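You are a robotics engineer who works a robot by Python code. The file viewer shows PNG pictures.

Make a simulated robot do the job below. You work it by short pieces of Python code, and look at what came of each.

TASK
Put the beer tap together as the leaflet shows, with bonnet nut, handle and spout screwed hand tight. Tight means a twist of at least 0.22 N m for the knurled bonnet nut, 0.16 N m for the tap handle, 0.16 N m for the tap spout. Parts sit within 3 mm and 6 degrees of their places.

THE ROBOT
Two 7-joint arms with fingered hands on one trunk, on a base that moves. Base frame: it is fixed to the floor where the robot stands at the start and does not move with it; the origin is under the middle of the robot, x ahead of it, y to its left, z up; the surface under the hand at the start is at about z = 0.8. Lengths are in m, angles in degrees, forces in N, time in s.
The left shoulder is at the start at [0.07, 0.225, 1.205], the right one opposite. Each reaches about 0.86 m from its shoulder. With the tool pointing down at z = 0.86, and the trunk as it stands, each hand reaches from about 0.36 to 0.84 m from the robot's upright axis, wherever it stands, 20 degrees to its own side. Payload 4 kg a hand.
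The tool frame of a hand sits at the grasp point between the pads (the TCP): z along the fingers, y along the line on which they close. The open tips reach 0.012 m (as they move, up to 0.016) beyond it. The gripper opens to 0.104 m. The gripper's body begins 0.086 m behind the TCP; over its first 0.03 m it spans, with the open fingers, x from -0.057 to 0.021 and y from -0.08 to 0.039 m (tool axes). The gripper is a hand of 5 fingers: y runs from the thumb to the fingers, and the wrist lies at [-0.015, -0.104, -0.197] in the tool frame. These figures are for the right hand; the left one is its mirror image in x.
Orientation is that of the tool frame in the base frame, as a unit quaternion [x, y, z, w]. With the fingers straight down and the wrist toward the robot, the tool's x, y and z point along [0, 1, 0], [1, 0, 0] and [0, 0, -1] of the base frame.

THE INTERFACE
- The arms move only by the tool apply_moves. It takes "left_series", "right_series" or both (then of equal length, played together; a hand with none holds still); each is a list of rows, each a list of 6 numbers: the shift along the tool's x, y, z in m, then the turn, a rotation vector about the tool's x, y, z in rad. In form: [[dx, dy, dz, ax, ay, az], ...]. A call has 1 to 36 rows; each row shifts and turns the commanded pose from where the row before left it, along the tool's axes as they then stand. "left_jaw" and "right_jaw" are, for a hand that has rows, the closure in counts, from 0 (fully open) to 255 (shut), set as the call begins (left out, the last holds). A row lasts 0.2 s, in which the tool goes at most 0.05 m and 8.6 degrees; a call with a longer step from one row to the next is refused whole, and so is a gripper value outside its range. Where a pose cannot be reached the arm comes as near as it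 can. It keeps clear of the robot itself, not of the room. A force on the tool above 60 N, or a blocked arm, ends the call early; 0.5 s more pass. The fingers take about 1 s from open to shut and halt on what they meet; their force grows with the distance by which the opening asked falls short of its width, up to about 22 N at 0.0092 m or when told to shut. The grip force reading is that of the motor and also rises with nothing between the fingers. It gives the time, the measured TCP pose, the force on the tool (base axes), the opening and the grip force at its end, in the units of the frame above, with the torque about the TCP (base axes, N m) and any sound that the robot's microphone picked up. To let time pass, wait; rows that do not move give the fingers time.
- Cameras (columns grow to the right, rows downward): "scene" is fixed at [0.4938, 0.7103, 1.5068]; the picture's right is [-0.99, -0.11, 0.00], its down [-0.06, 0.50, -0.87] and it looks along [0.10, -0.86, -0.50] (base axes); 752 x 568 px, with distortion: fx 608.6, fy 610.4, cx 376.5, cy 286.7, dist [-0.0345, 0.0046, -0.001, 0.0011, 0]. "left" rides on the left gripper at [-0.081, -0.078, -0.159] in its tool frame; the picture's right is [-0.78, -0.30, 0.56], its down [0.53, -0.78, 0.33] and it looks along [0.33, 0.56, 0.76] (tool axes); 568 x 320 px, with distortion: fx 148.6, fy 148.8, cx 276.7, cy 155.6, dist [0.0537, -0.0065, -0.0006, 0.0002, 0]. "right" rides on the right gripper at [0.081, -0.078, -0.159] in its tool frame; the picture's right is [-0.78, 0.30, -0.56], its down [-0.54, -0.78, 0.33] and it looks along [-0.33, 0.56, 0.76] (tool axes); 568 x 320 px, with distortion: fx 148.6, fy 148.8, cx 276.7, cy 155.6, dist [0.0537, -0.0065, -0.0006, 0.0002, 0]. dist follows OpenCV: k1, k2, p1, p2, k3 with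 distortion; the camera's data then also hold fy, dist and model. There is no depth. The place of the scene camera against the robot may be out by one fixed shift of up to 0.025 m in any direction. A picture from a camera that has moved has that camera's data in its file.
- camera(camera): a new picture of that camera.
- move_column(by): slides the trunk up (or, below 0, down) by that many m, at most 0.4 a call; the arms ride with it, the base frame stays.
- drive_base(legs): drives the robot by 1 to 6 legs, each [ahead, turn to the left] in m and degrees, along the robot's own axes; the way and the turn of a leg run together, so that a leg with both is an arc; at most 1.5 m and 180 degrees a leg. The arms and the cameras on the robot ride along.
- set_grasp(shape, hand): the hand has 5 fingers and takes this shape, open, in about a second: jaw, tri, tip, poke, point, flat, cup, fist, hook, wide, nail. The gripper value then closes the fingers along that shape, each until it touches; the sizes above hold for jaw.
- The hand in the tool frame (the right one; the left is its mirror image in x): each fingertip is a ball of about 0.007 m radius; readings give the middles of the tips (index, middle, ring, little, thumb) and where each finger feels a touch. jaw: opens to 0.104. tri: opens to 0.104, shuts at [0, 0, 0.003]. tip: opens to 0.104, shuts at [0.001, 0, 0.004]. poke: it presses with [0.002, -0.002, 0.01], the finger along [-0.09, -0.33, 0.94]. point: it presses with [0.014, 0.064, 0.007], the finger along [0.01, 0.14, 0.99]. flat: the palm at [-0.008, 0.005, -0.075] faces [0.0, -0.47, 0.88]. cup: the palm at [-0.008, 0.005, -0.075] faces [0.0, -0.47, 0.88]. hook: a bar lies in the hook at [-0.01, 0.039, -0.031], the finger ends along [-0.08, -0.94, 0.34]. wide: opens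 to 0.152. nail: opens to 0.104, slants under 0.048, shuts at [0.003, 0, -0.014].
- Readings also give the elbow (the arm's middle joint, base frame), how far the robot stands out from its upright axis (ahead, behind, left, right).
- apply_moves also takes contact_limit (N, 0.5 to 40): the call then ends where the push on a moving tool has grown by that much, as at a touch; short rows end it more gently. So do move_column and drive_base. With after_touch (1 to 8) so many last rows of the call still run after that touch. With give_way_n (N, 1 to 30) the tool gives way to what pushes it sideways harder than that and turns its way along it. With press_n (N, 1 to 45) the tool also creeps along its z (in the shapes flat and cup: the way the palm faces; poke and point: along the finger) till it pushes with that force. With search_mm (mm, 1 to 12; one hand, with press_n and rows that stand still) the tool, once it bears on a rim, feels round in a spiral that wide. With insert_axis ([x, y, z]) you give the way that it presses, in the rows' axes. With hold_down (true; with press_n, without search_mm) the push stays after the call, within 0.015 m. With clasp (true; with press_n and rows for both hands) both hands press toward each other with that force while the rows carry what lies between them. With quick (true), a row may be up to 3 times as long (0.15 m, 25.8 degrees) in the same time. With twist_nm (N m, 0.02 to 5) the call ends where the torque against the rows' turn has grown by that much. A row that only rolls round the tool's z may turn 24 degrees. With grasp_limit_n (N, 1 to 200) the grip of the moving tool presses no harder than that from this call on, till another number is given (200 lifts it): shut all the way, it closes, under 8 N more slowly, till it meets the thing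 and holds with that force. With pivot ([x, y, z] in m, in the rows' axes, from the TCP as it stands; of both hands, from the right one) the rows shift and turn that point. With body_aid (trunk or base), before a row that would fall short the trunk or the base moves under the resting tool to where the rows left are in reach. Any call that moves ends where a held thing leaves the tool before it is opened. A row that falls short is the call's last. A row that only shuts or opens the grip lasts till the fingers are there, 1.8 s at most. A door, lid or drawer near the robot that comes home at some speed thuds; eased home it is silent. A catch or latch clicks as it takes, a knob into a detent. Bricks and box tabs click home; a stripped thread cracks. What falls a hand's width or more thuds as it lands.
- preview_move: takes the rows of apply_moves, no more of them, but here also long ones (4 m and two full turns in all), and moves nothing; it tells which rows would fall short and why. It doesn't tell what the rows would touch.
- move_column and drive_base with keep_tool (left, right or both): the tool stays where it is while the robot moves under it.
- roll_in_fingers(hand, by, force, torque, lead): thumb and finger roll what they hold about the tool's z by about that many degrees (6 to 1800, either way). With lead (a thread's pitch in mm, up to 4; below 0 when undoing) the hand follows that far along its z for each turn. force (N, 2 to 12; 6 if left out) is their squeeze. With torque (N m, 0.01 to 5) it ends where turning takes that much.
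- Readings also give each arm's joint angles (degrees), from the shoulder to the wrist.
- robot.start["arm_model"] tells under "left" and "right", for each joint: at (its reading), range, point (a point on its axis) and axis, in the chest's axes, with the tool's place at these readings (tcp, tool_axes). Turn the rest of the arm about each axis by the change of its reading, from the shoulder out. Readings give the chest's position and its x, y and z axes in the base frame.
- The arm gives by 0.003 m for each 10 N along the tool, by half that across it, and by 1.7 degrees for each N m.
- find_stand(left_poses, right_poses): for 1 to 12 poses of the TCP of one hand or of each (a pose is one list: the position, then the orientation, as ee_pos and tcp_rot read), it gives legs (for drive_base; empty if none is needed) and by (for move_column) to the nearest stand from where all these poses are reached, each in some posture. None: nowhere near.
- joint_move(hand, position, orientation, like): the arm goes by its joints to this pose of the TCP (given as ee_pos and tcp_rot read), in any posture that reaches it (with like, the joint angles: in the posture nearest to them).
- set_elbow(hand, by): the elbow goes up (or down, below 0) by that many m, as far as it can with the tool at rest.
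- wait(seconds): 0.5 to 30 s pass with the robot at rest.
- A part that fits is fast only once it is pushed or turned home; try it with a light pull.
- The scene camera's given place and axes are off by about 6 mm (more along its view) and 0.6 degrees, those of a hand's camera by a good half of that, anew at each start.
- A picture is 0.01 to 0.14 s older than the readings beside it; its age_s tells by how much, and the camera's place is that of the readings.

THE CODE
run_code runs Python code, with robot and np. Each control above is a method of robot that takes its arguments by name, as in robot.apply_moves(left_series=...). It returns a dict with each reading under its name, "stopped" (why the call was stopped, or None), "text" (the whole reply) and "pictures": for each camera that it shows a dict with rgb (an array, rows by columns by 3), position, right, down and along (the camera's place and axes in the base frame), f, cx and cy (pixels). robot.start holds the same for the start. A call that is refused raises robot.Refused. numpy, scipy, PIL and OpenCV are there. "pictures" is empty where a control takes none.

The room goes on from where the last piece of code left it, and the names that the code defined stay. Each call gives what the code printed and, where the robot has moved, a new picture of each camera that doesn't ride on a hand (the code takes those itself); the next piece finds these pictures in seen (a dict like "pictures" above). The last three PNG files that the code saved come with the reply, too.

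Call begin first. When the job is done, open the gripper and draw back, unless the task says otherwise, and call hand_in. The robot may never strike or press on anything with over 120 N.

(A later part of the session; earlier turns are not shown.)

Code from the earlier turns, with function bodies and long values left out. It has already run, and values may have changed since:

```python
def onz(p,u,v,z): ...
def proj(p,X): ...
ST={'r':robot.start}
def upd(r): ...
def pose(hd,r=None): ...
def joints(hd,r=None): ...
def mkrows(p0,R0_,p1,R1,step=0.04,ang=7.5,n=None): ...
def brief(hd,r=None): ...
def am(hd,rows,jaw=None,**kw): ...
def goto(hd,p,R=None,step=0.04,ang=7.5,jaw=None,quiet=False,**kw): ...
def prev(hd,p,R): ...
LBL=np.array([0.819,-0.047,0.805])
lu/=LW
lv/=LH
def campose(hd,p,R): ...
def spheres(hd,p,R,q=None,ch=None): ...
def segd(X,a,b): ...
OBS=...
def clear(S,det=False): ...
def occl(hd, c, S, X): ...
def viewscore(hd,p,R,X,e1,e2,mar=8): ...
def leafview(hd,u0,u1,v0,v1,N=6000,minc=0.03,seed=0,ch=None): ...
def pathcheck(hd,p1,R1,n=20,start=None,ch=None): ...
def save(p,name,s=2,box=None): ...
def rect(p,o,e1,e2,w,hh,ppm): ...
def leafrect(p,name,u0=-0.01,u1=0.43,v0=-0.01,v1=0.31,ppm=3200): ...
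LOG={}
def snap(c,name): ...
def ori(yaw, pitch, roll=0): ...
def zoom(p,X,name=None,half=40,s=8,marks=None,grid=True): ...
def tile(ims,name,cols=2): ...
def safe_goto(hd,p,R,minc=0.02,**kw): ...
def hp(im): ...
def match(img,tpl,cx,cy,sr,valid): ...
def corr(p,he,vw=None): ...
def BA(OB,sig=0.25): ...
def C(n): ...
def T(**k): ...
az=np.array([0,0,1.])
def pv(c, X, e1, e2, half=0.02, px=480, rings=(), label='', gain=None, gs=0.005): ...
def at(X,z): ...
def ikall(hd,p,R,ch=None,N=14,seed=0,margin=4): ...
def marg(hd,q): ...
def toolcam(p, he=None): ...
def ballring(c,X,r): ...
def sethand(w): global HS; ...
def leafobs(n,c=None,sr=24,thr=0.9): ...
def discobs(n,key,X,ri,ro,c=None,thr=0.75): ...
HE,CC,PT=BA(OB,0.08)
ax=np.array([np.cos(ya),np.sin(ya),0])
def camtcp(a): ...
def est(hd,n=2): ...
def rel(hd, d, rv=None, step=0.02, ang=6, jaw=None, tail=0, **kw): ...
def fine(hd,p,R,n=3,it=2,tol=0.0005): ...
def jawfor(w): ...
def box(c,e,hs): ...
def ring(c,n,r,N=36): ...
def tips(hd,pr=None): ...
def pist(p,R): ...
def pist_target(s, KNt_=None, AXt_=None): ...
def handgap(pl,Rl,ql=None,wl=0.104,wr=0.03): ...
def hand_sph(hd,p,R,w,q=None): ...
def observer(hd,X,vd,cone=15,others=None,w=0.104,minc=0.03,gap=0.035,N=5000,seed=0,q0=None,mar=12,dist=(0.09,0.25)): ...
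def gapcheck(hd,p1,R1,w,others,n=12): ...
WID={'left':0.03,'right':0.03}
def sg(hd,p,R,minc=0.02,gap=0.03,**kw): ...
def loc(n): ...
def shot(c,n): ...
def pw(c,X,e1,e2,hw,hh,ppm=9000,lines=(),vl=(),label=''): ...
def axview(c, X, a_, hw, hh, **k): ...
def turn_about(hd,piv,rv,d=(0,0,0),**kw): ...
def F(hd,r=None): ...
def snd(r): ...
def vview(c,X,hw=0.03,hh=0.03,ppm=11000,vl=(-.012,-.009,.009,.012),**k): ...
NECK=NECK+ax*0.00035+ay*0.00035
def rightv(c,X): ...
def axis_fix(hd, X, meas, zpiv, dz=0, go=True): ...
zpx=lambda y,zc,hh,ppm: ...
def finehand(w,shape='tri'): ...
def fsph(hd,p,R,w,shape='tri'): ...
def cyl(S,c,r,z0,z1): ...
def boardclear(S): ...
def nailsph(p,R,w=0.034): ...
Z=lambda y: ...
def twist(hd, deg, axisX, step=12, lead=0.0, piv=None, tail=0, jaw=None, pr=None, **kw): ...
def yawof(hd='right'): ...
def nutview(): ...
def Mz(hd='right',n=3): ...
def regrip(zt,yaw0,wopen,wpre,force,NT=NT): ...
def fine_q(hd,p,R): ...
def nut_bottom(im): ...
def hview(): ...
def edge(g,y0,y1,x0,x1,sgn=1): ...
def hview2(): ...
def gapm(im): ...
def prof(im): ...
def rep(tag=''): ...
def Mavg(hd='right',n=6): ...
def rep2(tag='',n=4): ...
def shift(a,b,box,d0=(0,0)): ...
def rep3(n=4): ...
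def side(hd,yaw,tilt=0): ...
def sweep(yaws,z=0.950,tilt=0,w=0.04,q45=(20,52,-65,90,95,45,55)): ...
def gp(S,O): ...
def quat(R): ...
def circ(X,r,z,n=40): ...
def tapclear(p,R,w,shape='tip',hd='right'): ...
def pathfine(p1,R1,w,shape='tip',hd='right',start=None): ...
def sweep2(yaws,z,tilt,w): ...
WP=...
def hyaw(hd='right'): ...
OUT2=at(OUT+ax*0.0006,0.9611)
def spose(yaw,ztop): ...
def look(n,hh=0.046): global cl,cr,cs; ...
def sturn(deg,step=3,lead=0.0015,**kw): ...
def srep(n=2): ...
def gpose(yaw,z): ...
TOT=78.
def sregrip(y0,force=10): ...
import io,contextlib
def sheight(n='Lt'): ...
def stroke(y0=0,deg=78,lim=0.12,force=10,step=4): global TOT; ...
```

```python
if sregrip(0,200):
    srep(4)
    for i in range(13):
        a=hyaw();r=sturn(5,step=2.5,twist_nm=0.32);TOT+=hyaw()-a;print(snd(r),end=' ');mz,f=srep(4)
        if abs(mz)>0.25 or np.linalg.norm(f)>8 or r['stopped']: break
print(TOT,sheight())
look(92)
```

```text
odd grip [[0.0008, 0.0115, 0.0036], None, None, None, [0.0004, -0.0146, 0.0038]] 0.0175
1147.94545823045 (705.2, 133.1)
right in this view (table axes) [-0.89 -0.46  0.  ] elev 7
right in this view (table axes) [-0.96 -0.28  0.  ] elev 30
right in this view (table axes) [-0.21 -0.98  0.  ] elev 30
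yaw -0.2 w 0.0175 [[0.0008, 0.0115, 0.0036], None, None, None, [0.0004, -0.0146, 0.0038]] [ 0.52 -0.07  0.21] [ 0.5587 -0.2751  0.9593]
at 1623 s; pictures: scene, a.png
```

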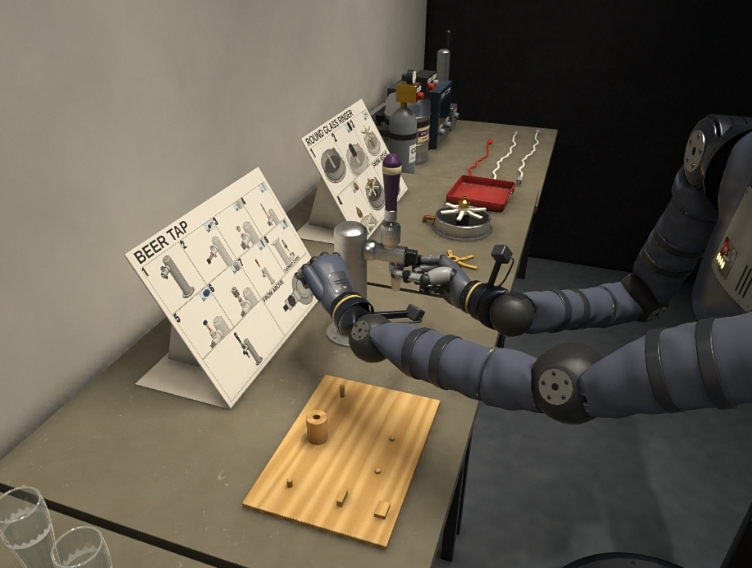

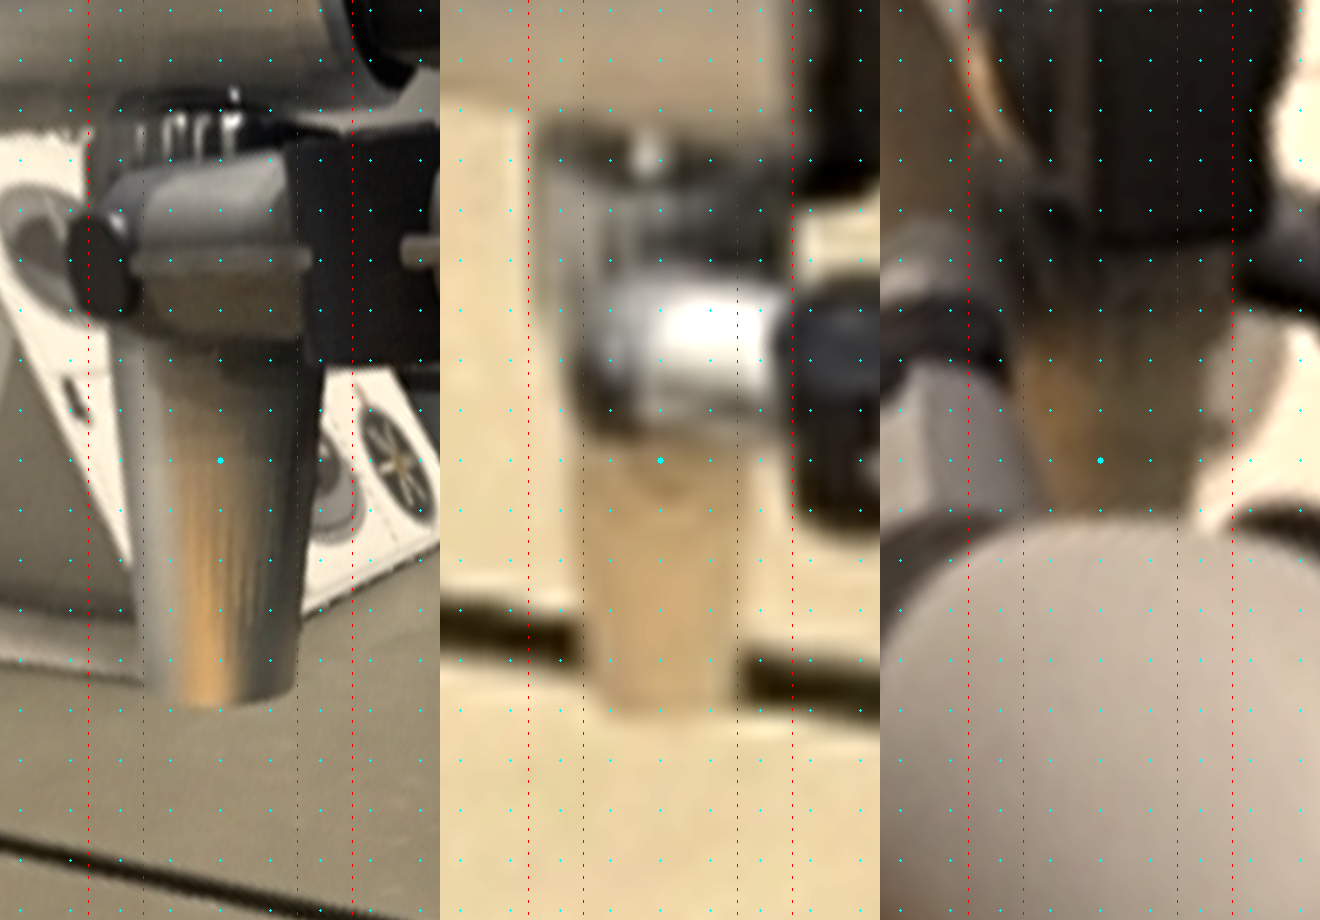

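```python
PIV=np.array([0,-0.0012,0.004]);srep(4)
for i in range(13):
    a=hyaw();r=sturn(5,step=2.5,twist_nm=0.32);TOT+=hyaw()-a;print(snd(r),end=' ');mz,f=srep(4)
    if abs(mz)>0.25 or np.linalg.norm(f)>8 or r['stopped']: break
print(TOT,sheight())
look(93)
```

```text
yaw -0.2 z 0.9593 w 0.0175 F [ 0.8  0.1 -0. ] M [ 0.   -0.01 -0.02] axis -0.016 off [-0.5  0.1] [[0.0, 12.0, 4.0], [0.0, -14.0, 3.0]]
[] yaw 4.5 z 0.9593 w 0.017 F [ 2.5 -1.2  0.3] M [ 0.04  0.01 -0.17] axis -0.160 off [-0.6  0. ] [[0.0, 12.0, 4.0], [-0.0, -14.0, 3.0]]
[] yaw 9.5 z 0.9599 w 0.017 F [ 2.8 -1.6  0.2] M [-0.03 -0.01 -0.21] axis -0.196 off [0.4 0.2] [[-1.0, 12.0, 5.0], [0.0, -14.0, 2.0]]
[] yaw 14.2 z 0.9604 w 0.0169 F [ 1.2 -2.3  0.2] M [ 0.01  0.01 -0.23] axis -0.220 off [0.1 0.4] [[1.0, 12.0, 4.0], [0.0, -14.0, 3.0]]
[] yaw 19.3 z 0.9601 w 0.0173 F [ 2.7 -2.7  0.5] M [-0.02  0.   -0.27] axis -0.254 off [-0.3  0.4] [[-0.0, 12.0, 3.0], [-1.0, -14.0, 3.0]]
1167.400632002064 (706.4, 136.8)
right in this view (table axes) [-0.89 -0.46  0.  ] elev 6
right in this view (table axes) [-0.96 -0.28  0.  ] elev 30
right in this view (table axes) [ 0.14 -0.99  0.  ] elev 30
yaw 19.3 w 0.0173 [[-0.0001, 0.0118, 0.0033], None, None, None, [-0.0007, -0.0144, 0.003]] [ 2.83 -2.44  0.55] [ 0.5596 -0.2762  0.9601]
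at 1636 s; pictures: scene, a.png
```

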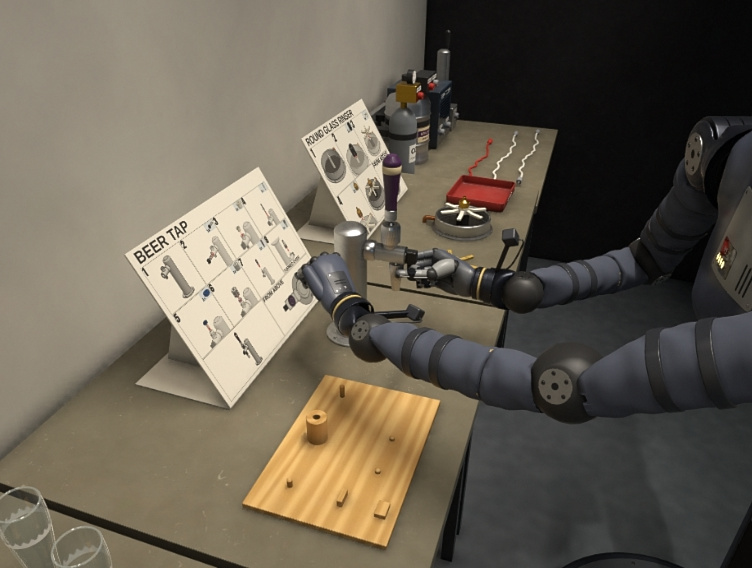

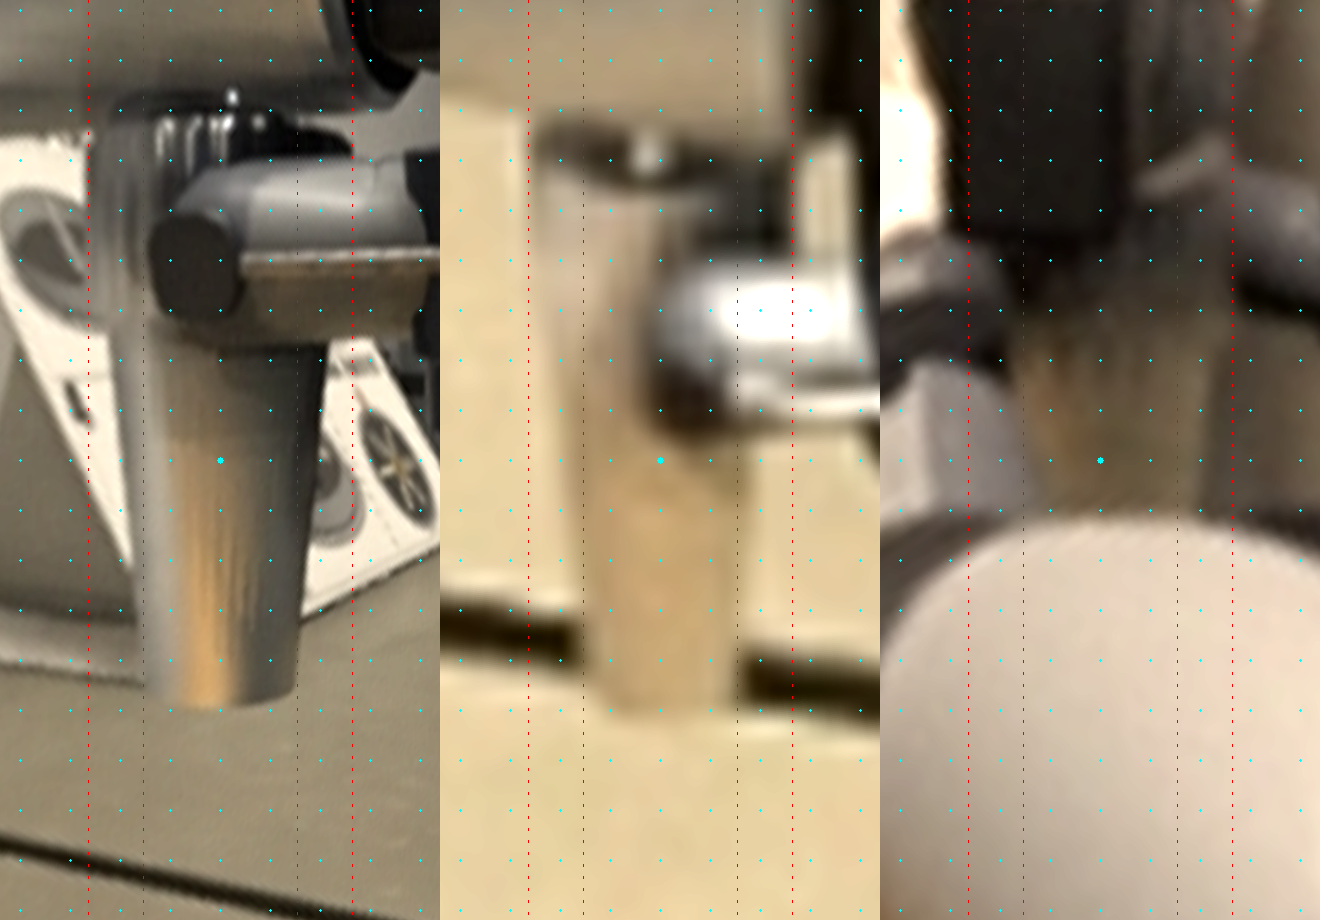

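```python
r=sturn(3,step=1.5,twist_nm=0.32);print(snd(r),end=' ');mz,f=srep(8)
am('right',[[0]*6]*4,jaw=jawfor(0.046));print(snd(ST['r']),ST['r'].get('right_touch'),F('right'))
p,R=pose('right');p1=p-R[:,2]*0.03-az*0.012;p2=p-R[:,2]*0.085-az*0.012
print(pathfine(p1,R,0.046),pathfine(p2,R,0.046,start=(p1,R)),prev('right',p2,R)[:200])
r=goto('right',p1,R,step=0.006,contact_limit=3)
WID['right']=0.046
if not r['stopped']:
    g=gapcheck('right',p2,R,0.046,hand_sph('left',*pose('left'),0.03,joints('left')));print('gap',g)
    if g>0.02: r=goto('right',p2,R,step=0.012,contact_limit=4)
look(94);save(LOG['L94'],'b.png',2.5)
```

```text
[] yaw 22.3 z 0.9600 w 0.017 F [ 0.  -2.7 -0.1] M [ 0.03  0.02 -0.24] axis -0.238 off [ 0.4 -0. ] [[1.0, 12.0, 5.0], [0.0, -15.0, 4.0]]
[] None [ 0.06 -0.81 -0.31]
{'tower': 38.0, 'body': 14.6, 'knob': 12.5, 'table': 73.0} {'tower': 67.1, 'body': 26.1, 'knob': 24.2, 'table': 73.0} every row is in reach
right fingertips at the last pose, as now bent (base frame): [[0.496, -0.334, 0.948], [0.436, -0.323, 0.939], [0.428, -0.323, 0.923], [0.421, -0.325, 0.912], [0.471, -0.278, 0.94
right t 1644.6 pos [ 0.5324 -0.2887  0.9498] F [0.3, 0.0, -0.8] M [0.0, 0.0, 0.02] w 0.046 gf 0.0 q [-8.8, 40.5, -23.9, 116.5, 120.6, 48.9, 2.1] stop None
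   err mm [ 0.4987 -2.477   1.6665] deg 0.11
gap 0.08538031475884594
right t 1647.2 pos [ 0.4805 -0.3051  0.9476] F [0.1, -0.8, -0.5] M [0.0, 0.01, -0.02] w 0.046 gf 0.1 q [-20.7, 45.3, -19.6, 122.4, 115.3, 50.4, 8.9] stop None
   err mm [-0.6204  2.2484 -0.4115] deg 0.11
right in this view (table axes) [-0.89 -0.46  0.  ] elev 7
right in this view (table axes) [-0.96 -0.28  0.  ] elev 30
right in this view (table axes) [ 0.31 -0.95  0.  ] elev 19
yaw 22.5 w 0.046 None [ 0.27 -0.76 -0.5 ] [ 0.4805 -0.3051  0.9476]
at 1647 s; pictures: scene, a.png, b.png
```

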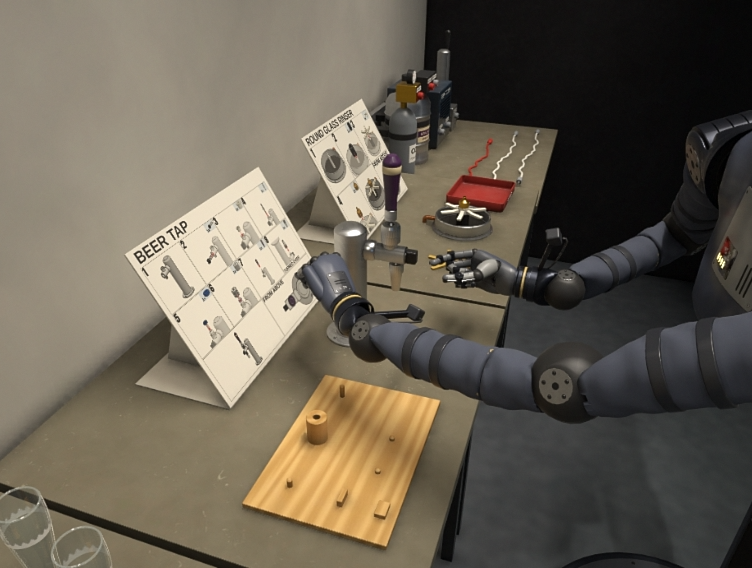

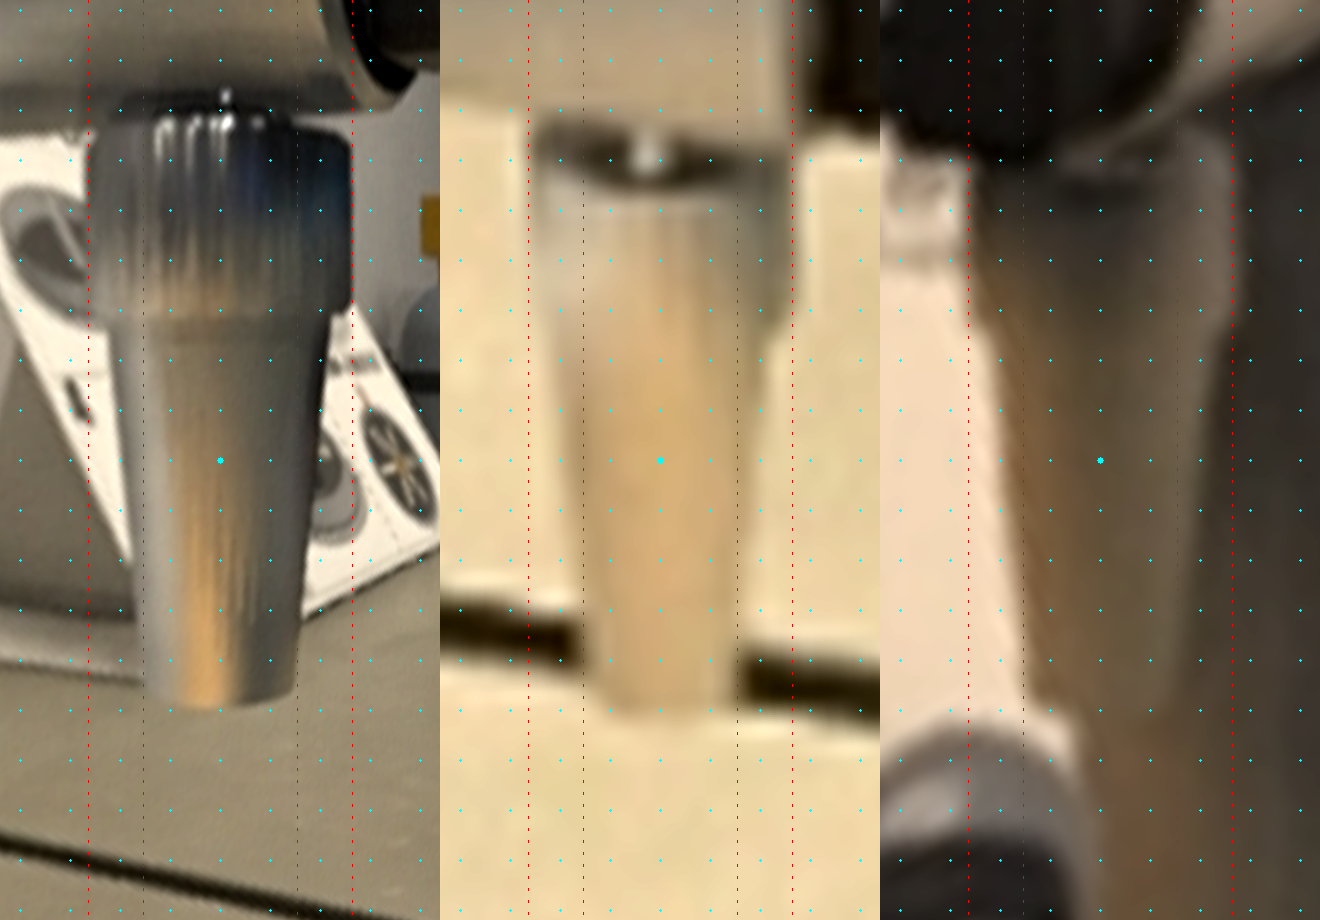

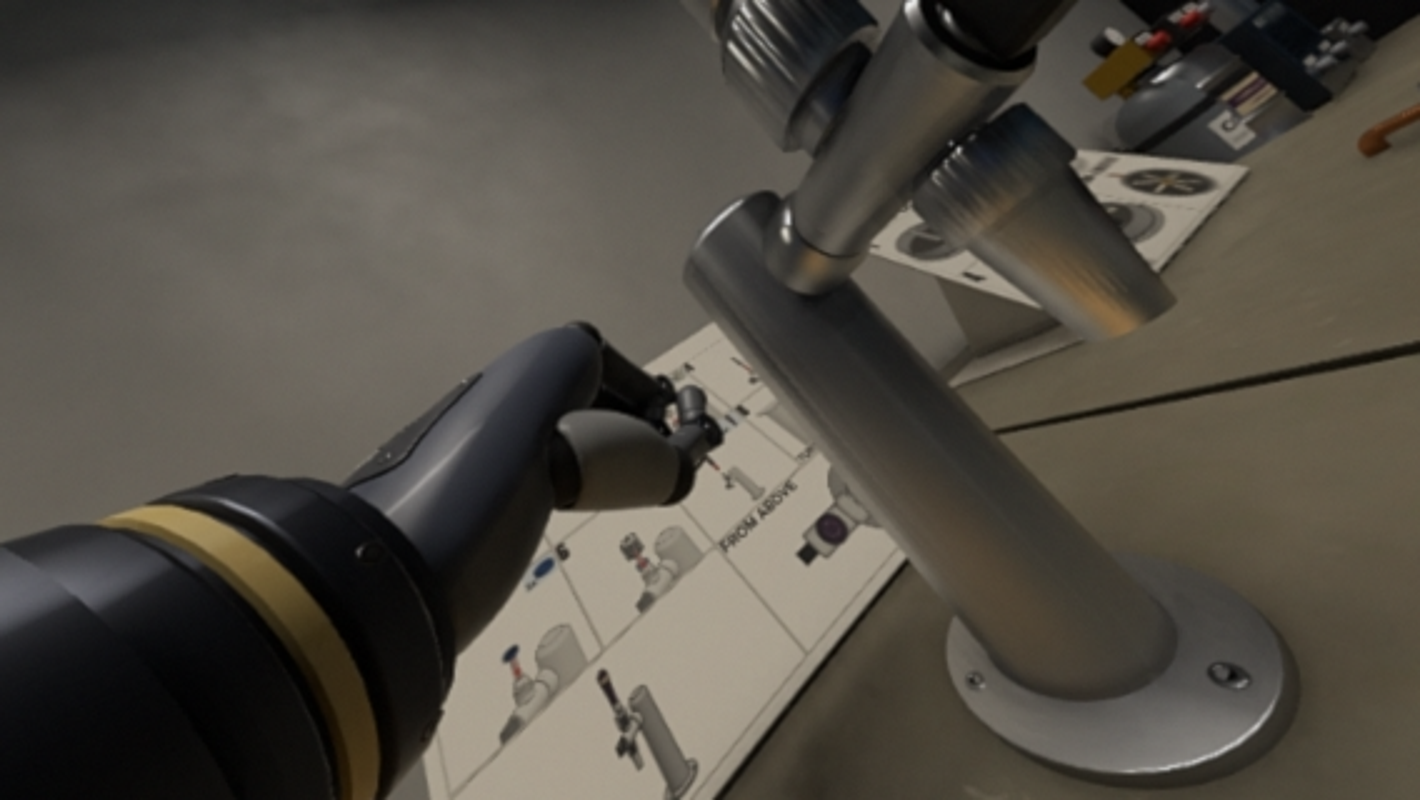

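```python
OBS['spout']=(at(OUT2,0.92),at(OUT2,0.97),0.014)
c=CC['L94'];ln=np.cross(lu,lv);ln*=np.sign(-ln[0])
def onleaf(c,u,v):
    a=onz(c,u,v,c['position'][2]-0.05);d=a-c['position'];return c['position']+d*((LBL-c['position'])@ln)/(d@ln)
XL=np.array([onleaf(c,u/2.5,v/2.5) for u,v in((603,672),(630,765),(690,790))]);print(XL,(XL-LBL)@lu,(XL-LBL)@lv)
for p,R in WP[2:0:-1]:
    ok=sg('left',p,R,minc=0.02,gap=0.025,step=0.03,contact_limit=6)
    if not ok or ST['r']['stopped']: break
OT=hand_sph('right',*pose('right'),0.046,joints('right'))
VL=[observer('left',XL,ln,cone=30,others=OT,w=0.03,minc=0.03,gap=0.04,N=4000,seed=s,dist=(0.07,0.2)) for s in(1,2)]
```

```text
[[ 0.8375 -0.1528  0.8769]
 [ 0.8163 -0.1399  0.8366]
 [ 0.7973 -0.1574  0.8119]] [0.0988 0.0911 0.1125] [0.0833 0.0367 0.008 ]
left t 1650.4 pos [ 0.6863 -0.1739  0.9633] F [0.0, -0.5, 0.4] M [0.0, -0.01, 0.03] w 0.0001 gf 0.0 q [47.7, 0.0, -54.4, 55.5, -14.1, 13.2, 45.8] stop None
   err mm [-0.8329 -1.0525 -2.3099] deg 0.2
left t 1656.0 pos [ 0.6572 -0.0622  1.0107] F [0.5, -0.8, -0.2] M [0.0, 0.01, 0.0] w 0.0001 gf 0.0 q [47.6, 22.9, -59.0, 82.2, -8.9, 6.2, 53.8] stop None
   err mm [0.0671 0.6475 0.0901] deg 0.42
res 1.47 p [0.7845 0.0295 0.8653] z [ 0.49  0.32 -0.81] y [0.81 0.16 0.56] cam [-0.1546  0.0071  0.0942] q [ 61. -15. -66.  21. -28. -54.  86.]
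none
at 1656 s; pictures: scene
```

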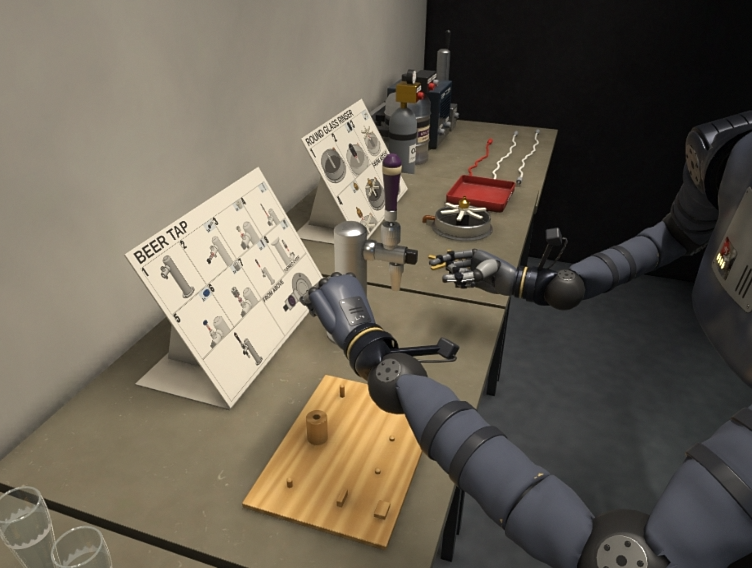

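```python
for p,R in[WP[0],(np.array([0.52,0.40,1.04]),ori(-10,25))]:
    ok=sg('left',p,R,minc=0.02,gap=0.03,step=0.035)
    if not ok or ST['r']['stopped']: break
Xc=LBL+lu*0.105+lv*0.048;sc=[]
for k,c in CC.items():
    if 'rgb' not in c or (Xc-c['position'])@c['along']<0.05: continue
    u=proj(c,np.array([Xc,Xc+lu*.001,Xc+lv*.001]))
    if not(30<u[0,0]<c['rgb'].shape[1]-30 and 30<u[0,1]<c['rgb'].shape[0]-30): continue
    g=rect(c,Xc-lu*0.025+lv*0.04,lu,-lv,0.05,0.08,2000).astype(float)
    if np.median(g)<110: continue
    sc.append((np.linalg.svd(u[1:]-u[0])[1][1],k))
sc.sort(reverse=True);print(sc[:12])
ims=[pw(CC[k],Xc,lu,lv,0.022,0.042,ppm=9000,label=k) for s,k in sc[:3]]
cs=shot('scene','S95');ims.append(vview(cs,at(NECK,1.0)+ax*0.02,hw=0.1,hh=0.19,ppm=2000,vl=()))
tile(ims,'a.png',4)
```

```text
left t 1657.9 pos [0.5802 0.1502 1.0598] F [-0.8, -0.2, -0.7] M [0.05, 0.01, 0.04] w 0.0001 gf 0.1 q [54.2, 63.1, -63.3, 120.9, 14.1, -25.7, 61.2] stop None
   err mm [ 0.2  0.2 -0.2] deg 0.47
left t 1660.0 pos [0.5198 0.4021 1.0405] F [0.1, 0.6, -0.5] M [-0.02, 0.0, -0.03] w 0.0001 gf 0.0 q [54.4, 95.9, -63.9, 119.3, 54.1, -22.6, 39.2] stop None
   err mm [-0.2  2.1  0.5] deg 0.25
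[(np.float64(0.641388533326191), 'L84'), (np.float64(0.6410183968307558), 'Lt'), (np.float64(0.6410048289697434), 'L93'), (np.float64(0.6409978497796028), 'L88'), (np.float64(0.6408558261301837), 'L80'), (np.float64(0.6408490933983588), 'L79'), (np.float64(0.6408448817911097), 'L87'), (np.float64(0.6407600894922924), 'L82'), (np.float64(0.6406761952213671), 'L83'), (np.float64(0.6406592959640441), 'L81'), (np.float64(0.6406472365279849), 'L91'), (np.float64(0.6406457887352398), 'L92')]
right in this view (table axes) [-0.95 -0.31  0.  ] elev 27
at 1660 s; pictures: scene, a.png
```

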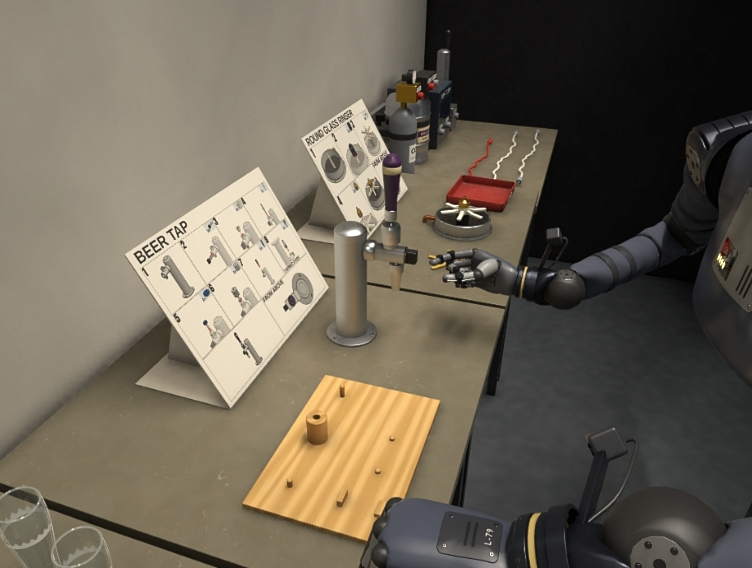

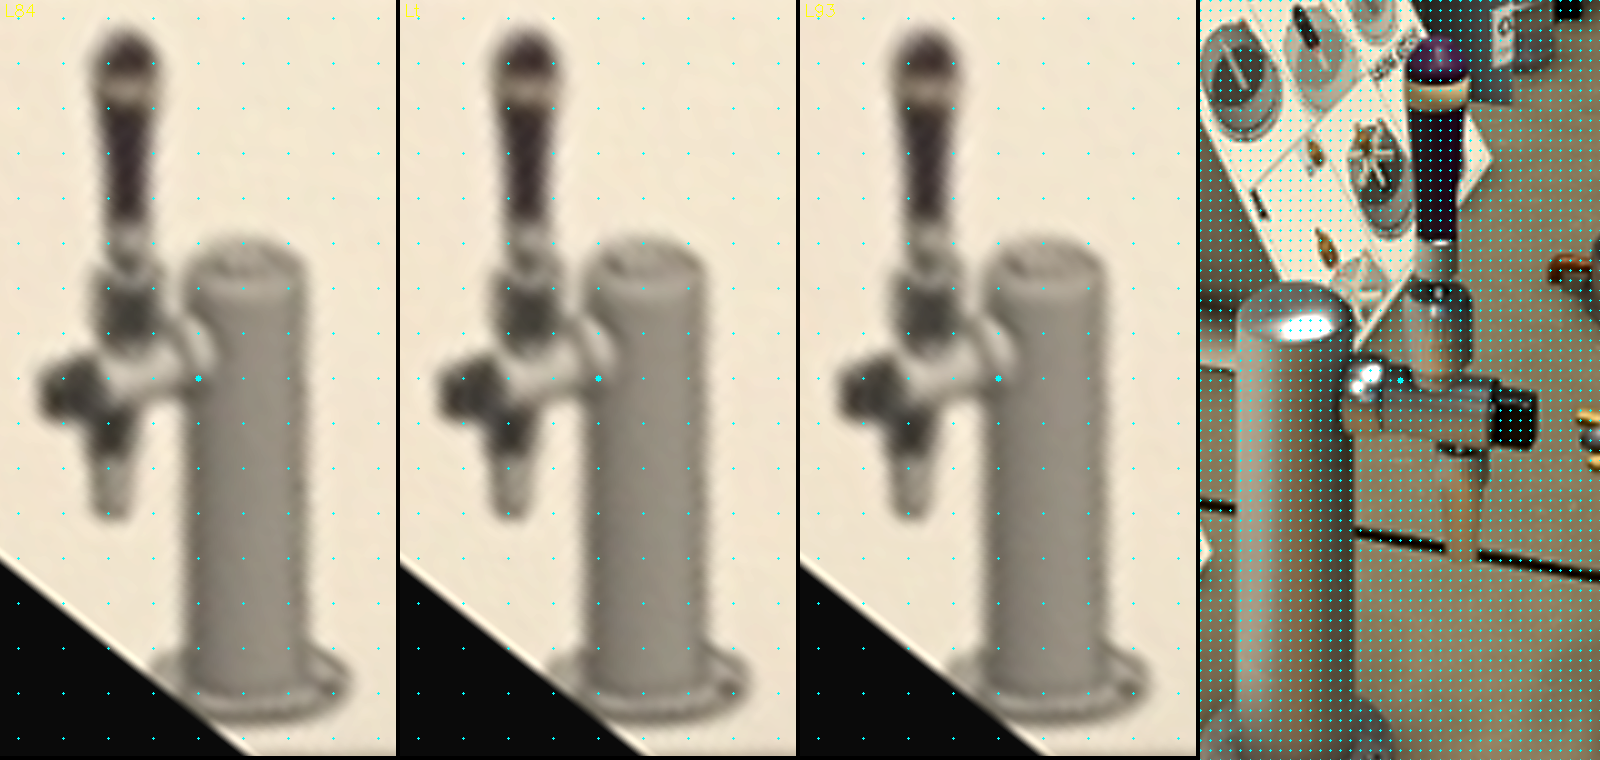

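```python
ok=sg('right',np.array([0.44,-0.36,1.0]),side('right',35,0),minc=0.02,step=0.02,contact_limit=5)
if ok:
    upd(robot.set_grasp(shape='jaw',hand='right'));upd(robot.set_grasp(shape='jaw',hand='left'))
    upd(robot.apply_moves(left_series=[[0]*6]*5,right_series=[[0]*6]*5,left_jaw=0,right_jaw=0))
r=upd(robot.wait(seconds=3));print(snd(r),r['left_grip_width'],r['right_grip_width'],F('left'),F('right'))
print('clearance',clear(hand_sph('right',*pose('right'),0.104,joints('right'))),clear(hand_sph('left',*pose('left'),0.104,joints('left'))))
cs=shot('scene','S96');cr=shot('right','R96')
tile([vview(c,at(NECK,1.045),hw=0.06,hh=0.14,ppm=4000,vl=(-.0155,0,.0155)) for c in(cs,cr)],'a.png',2)
save(LOG['R96'],'b.png',2.5)
s0=robot.start['pictures']['scene']['rgb'];tile([s0,LOG['S96']['rgb']],'c.png',2)
```

```text
right t 1663.8 pos [ 0.4392 -0.3596  0.9995] F [-0.3, 0.4, -1.0] M [-0.04, 0.05, 0.0] w 0.046 gf 0.0 q [-53.7, 65.8, 10.9, 127.7, 108.2, 40.9, 36.9] stop None
   err mm [-0.8  0.4 -0.5] deg 0.42
[] 0.0967 0.0967 [-0.01  0.08  0.01] [-0.22  0.02 -0.02]
clearance 0.10677282026678928 0.19328647068174465
right in this view (table axes) [-0.96 -0.3   0.  ] elev 25
right in this view (table axes) [ 0.54 -0.84  0.  ] elev 6
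at 1670 s; pictures: scene, a.png, b.png, c.png
```

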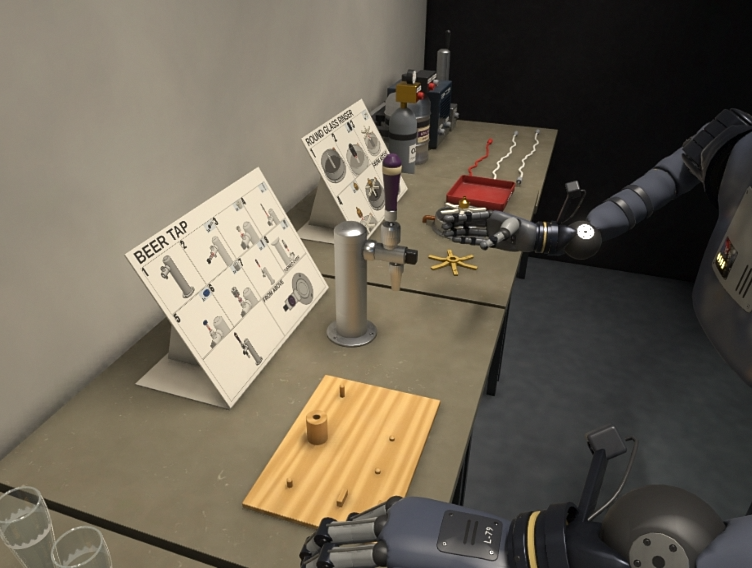

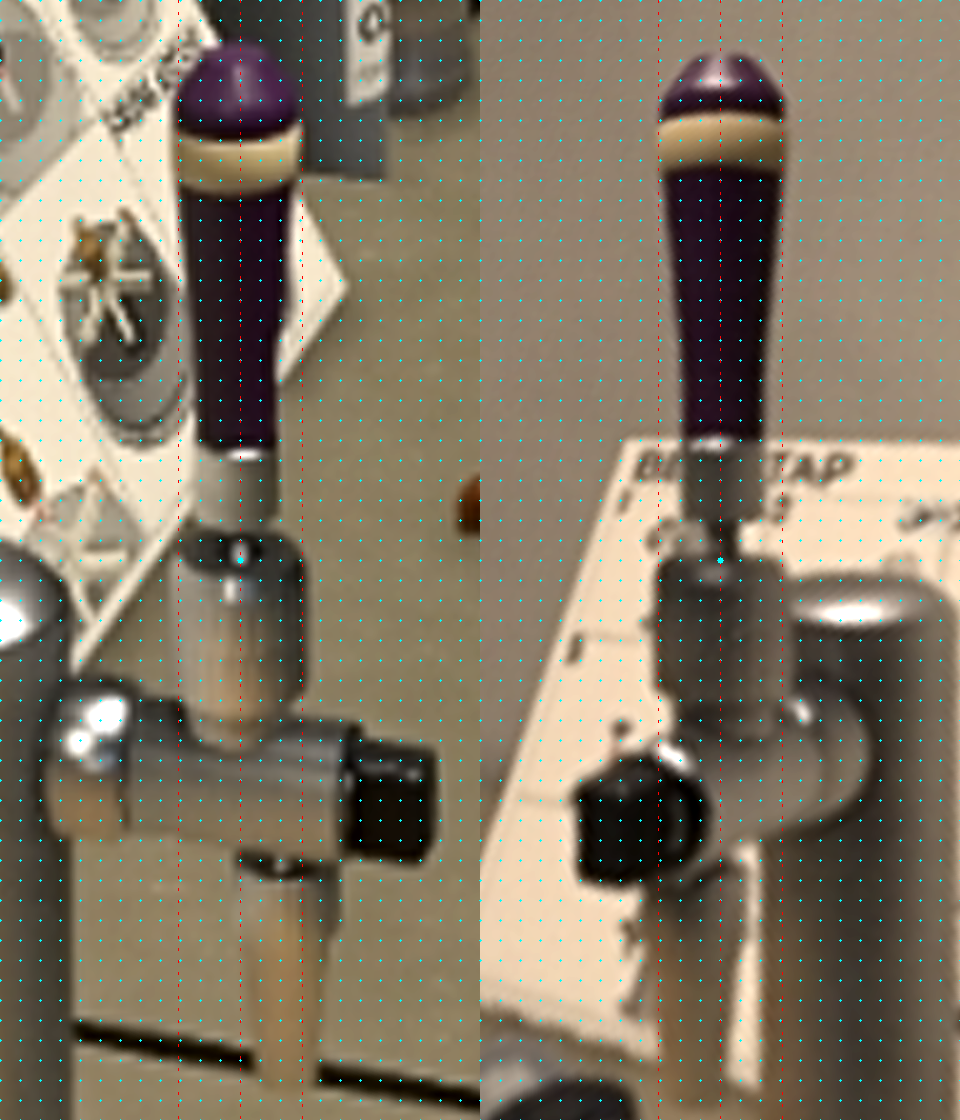

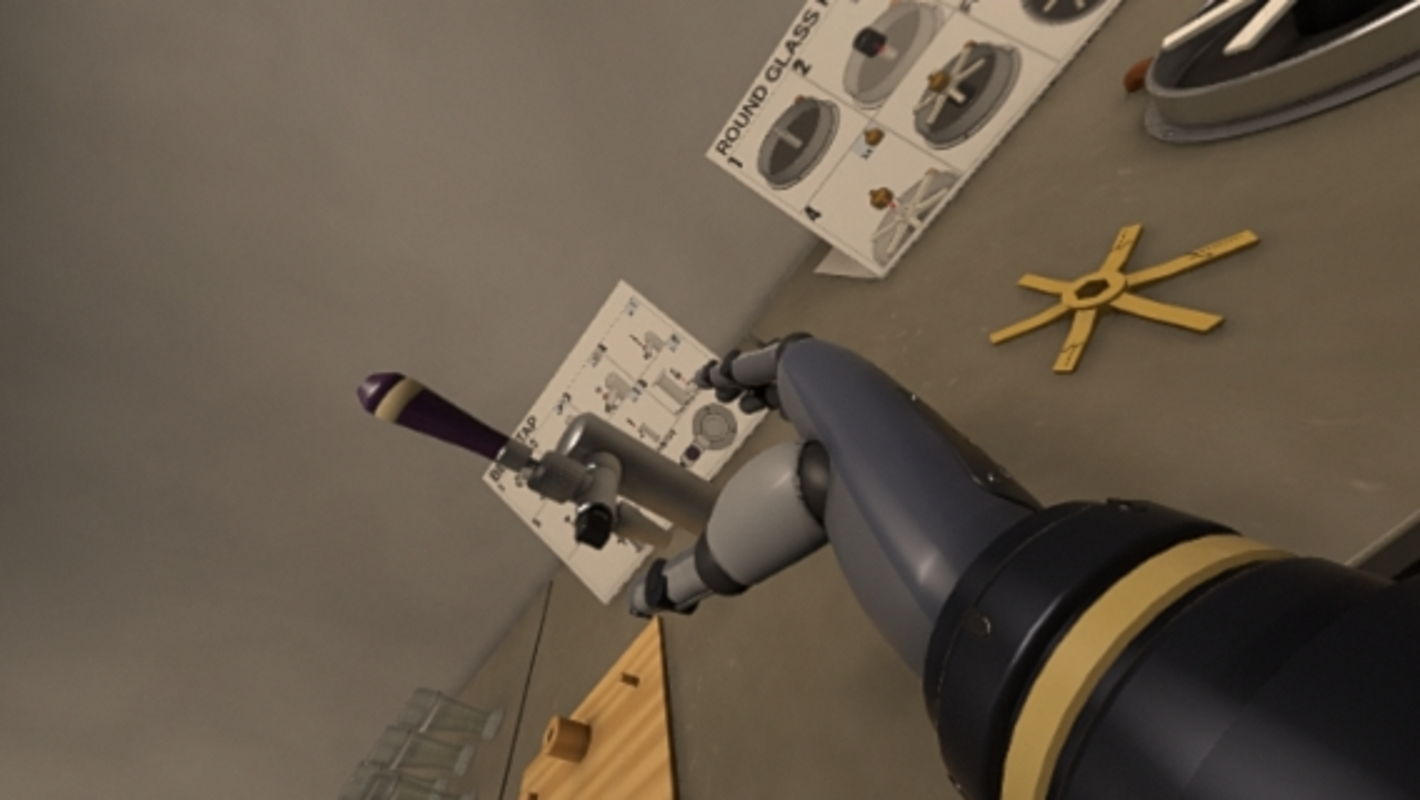

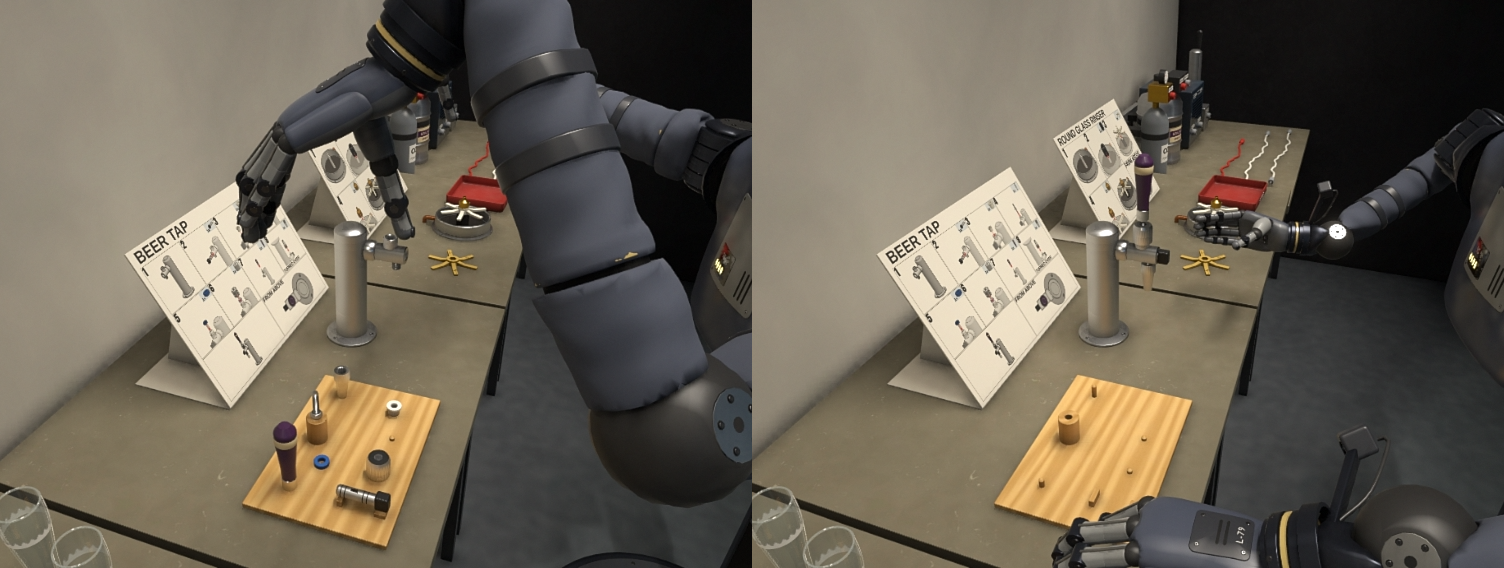

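Request:
hand_in()

```text
Handed in.
```

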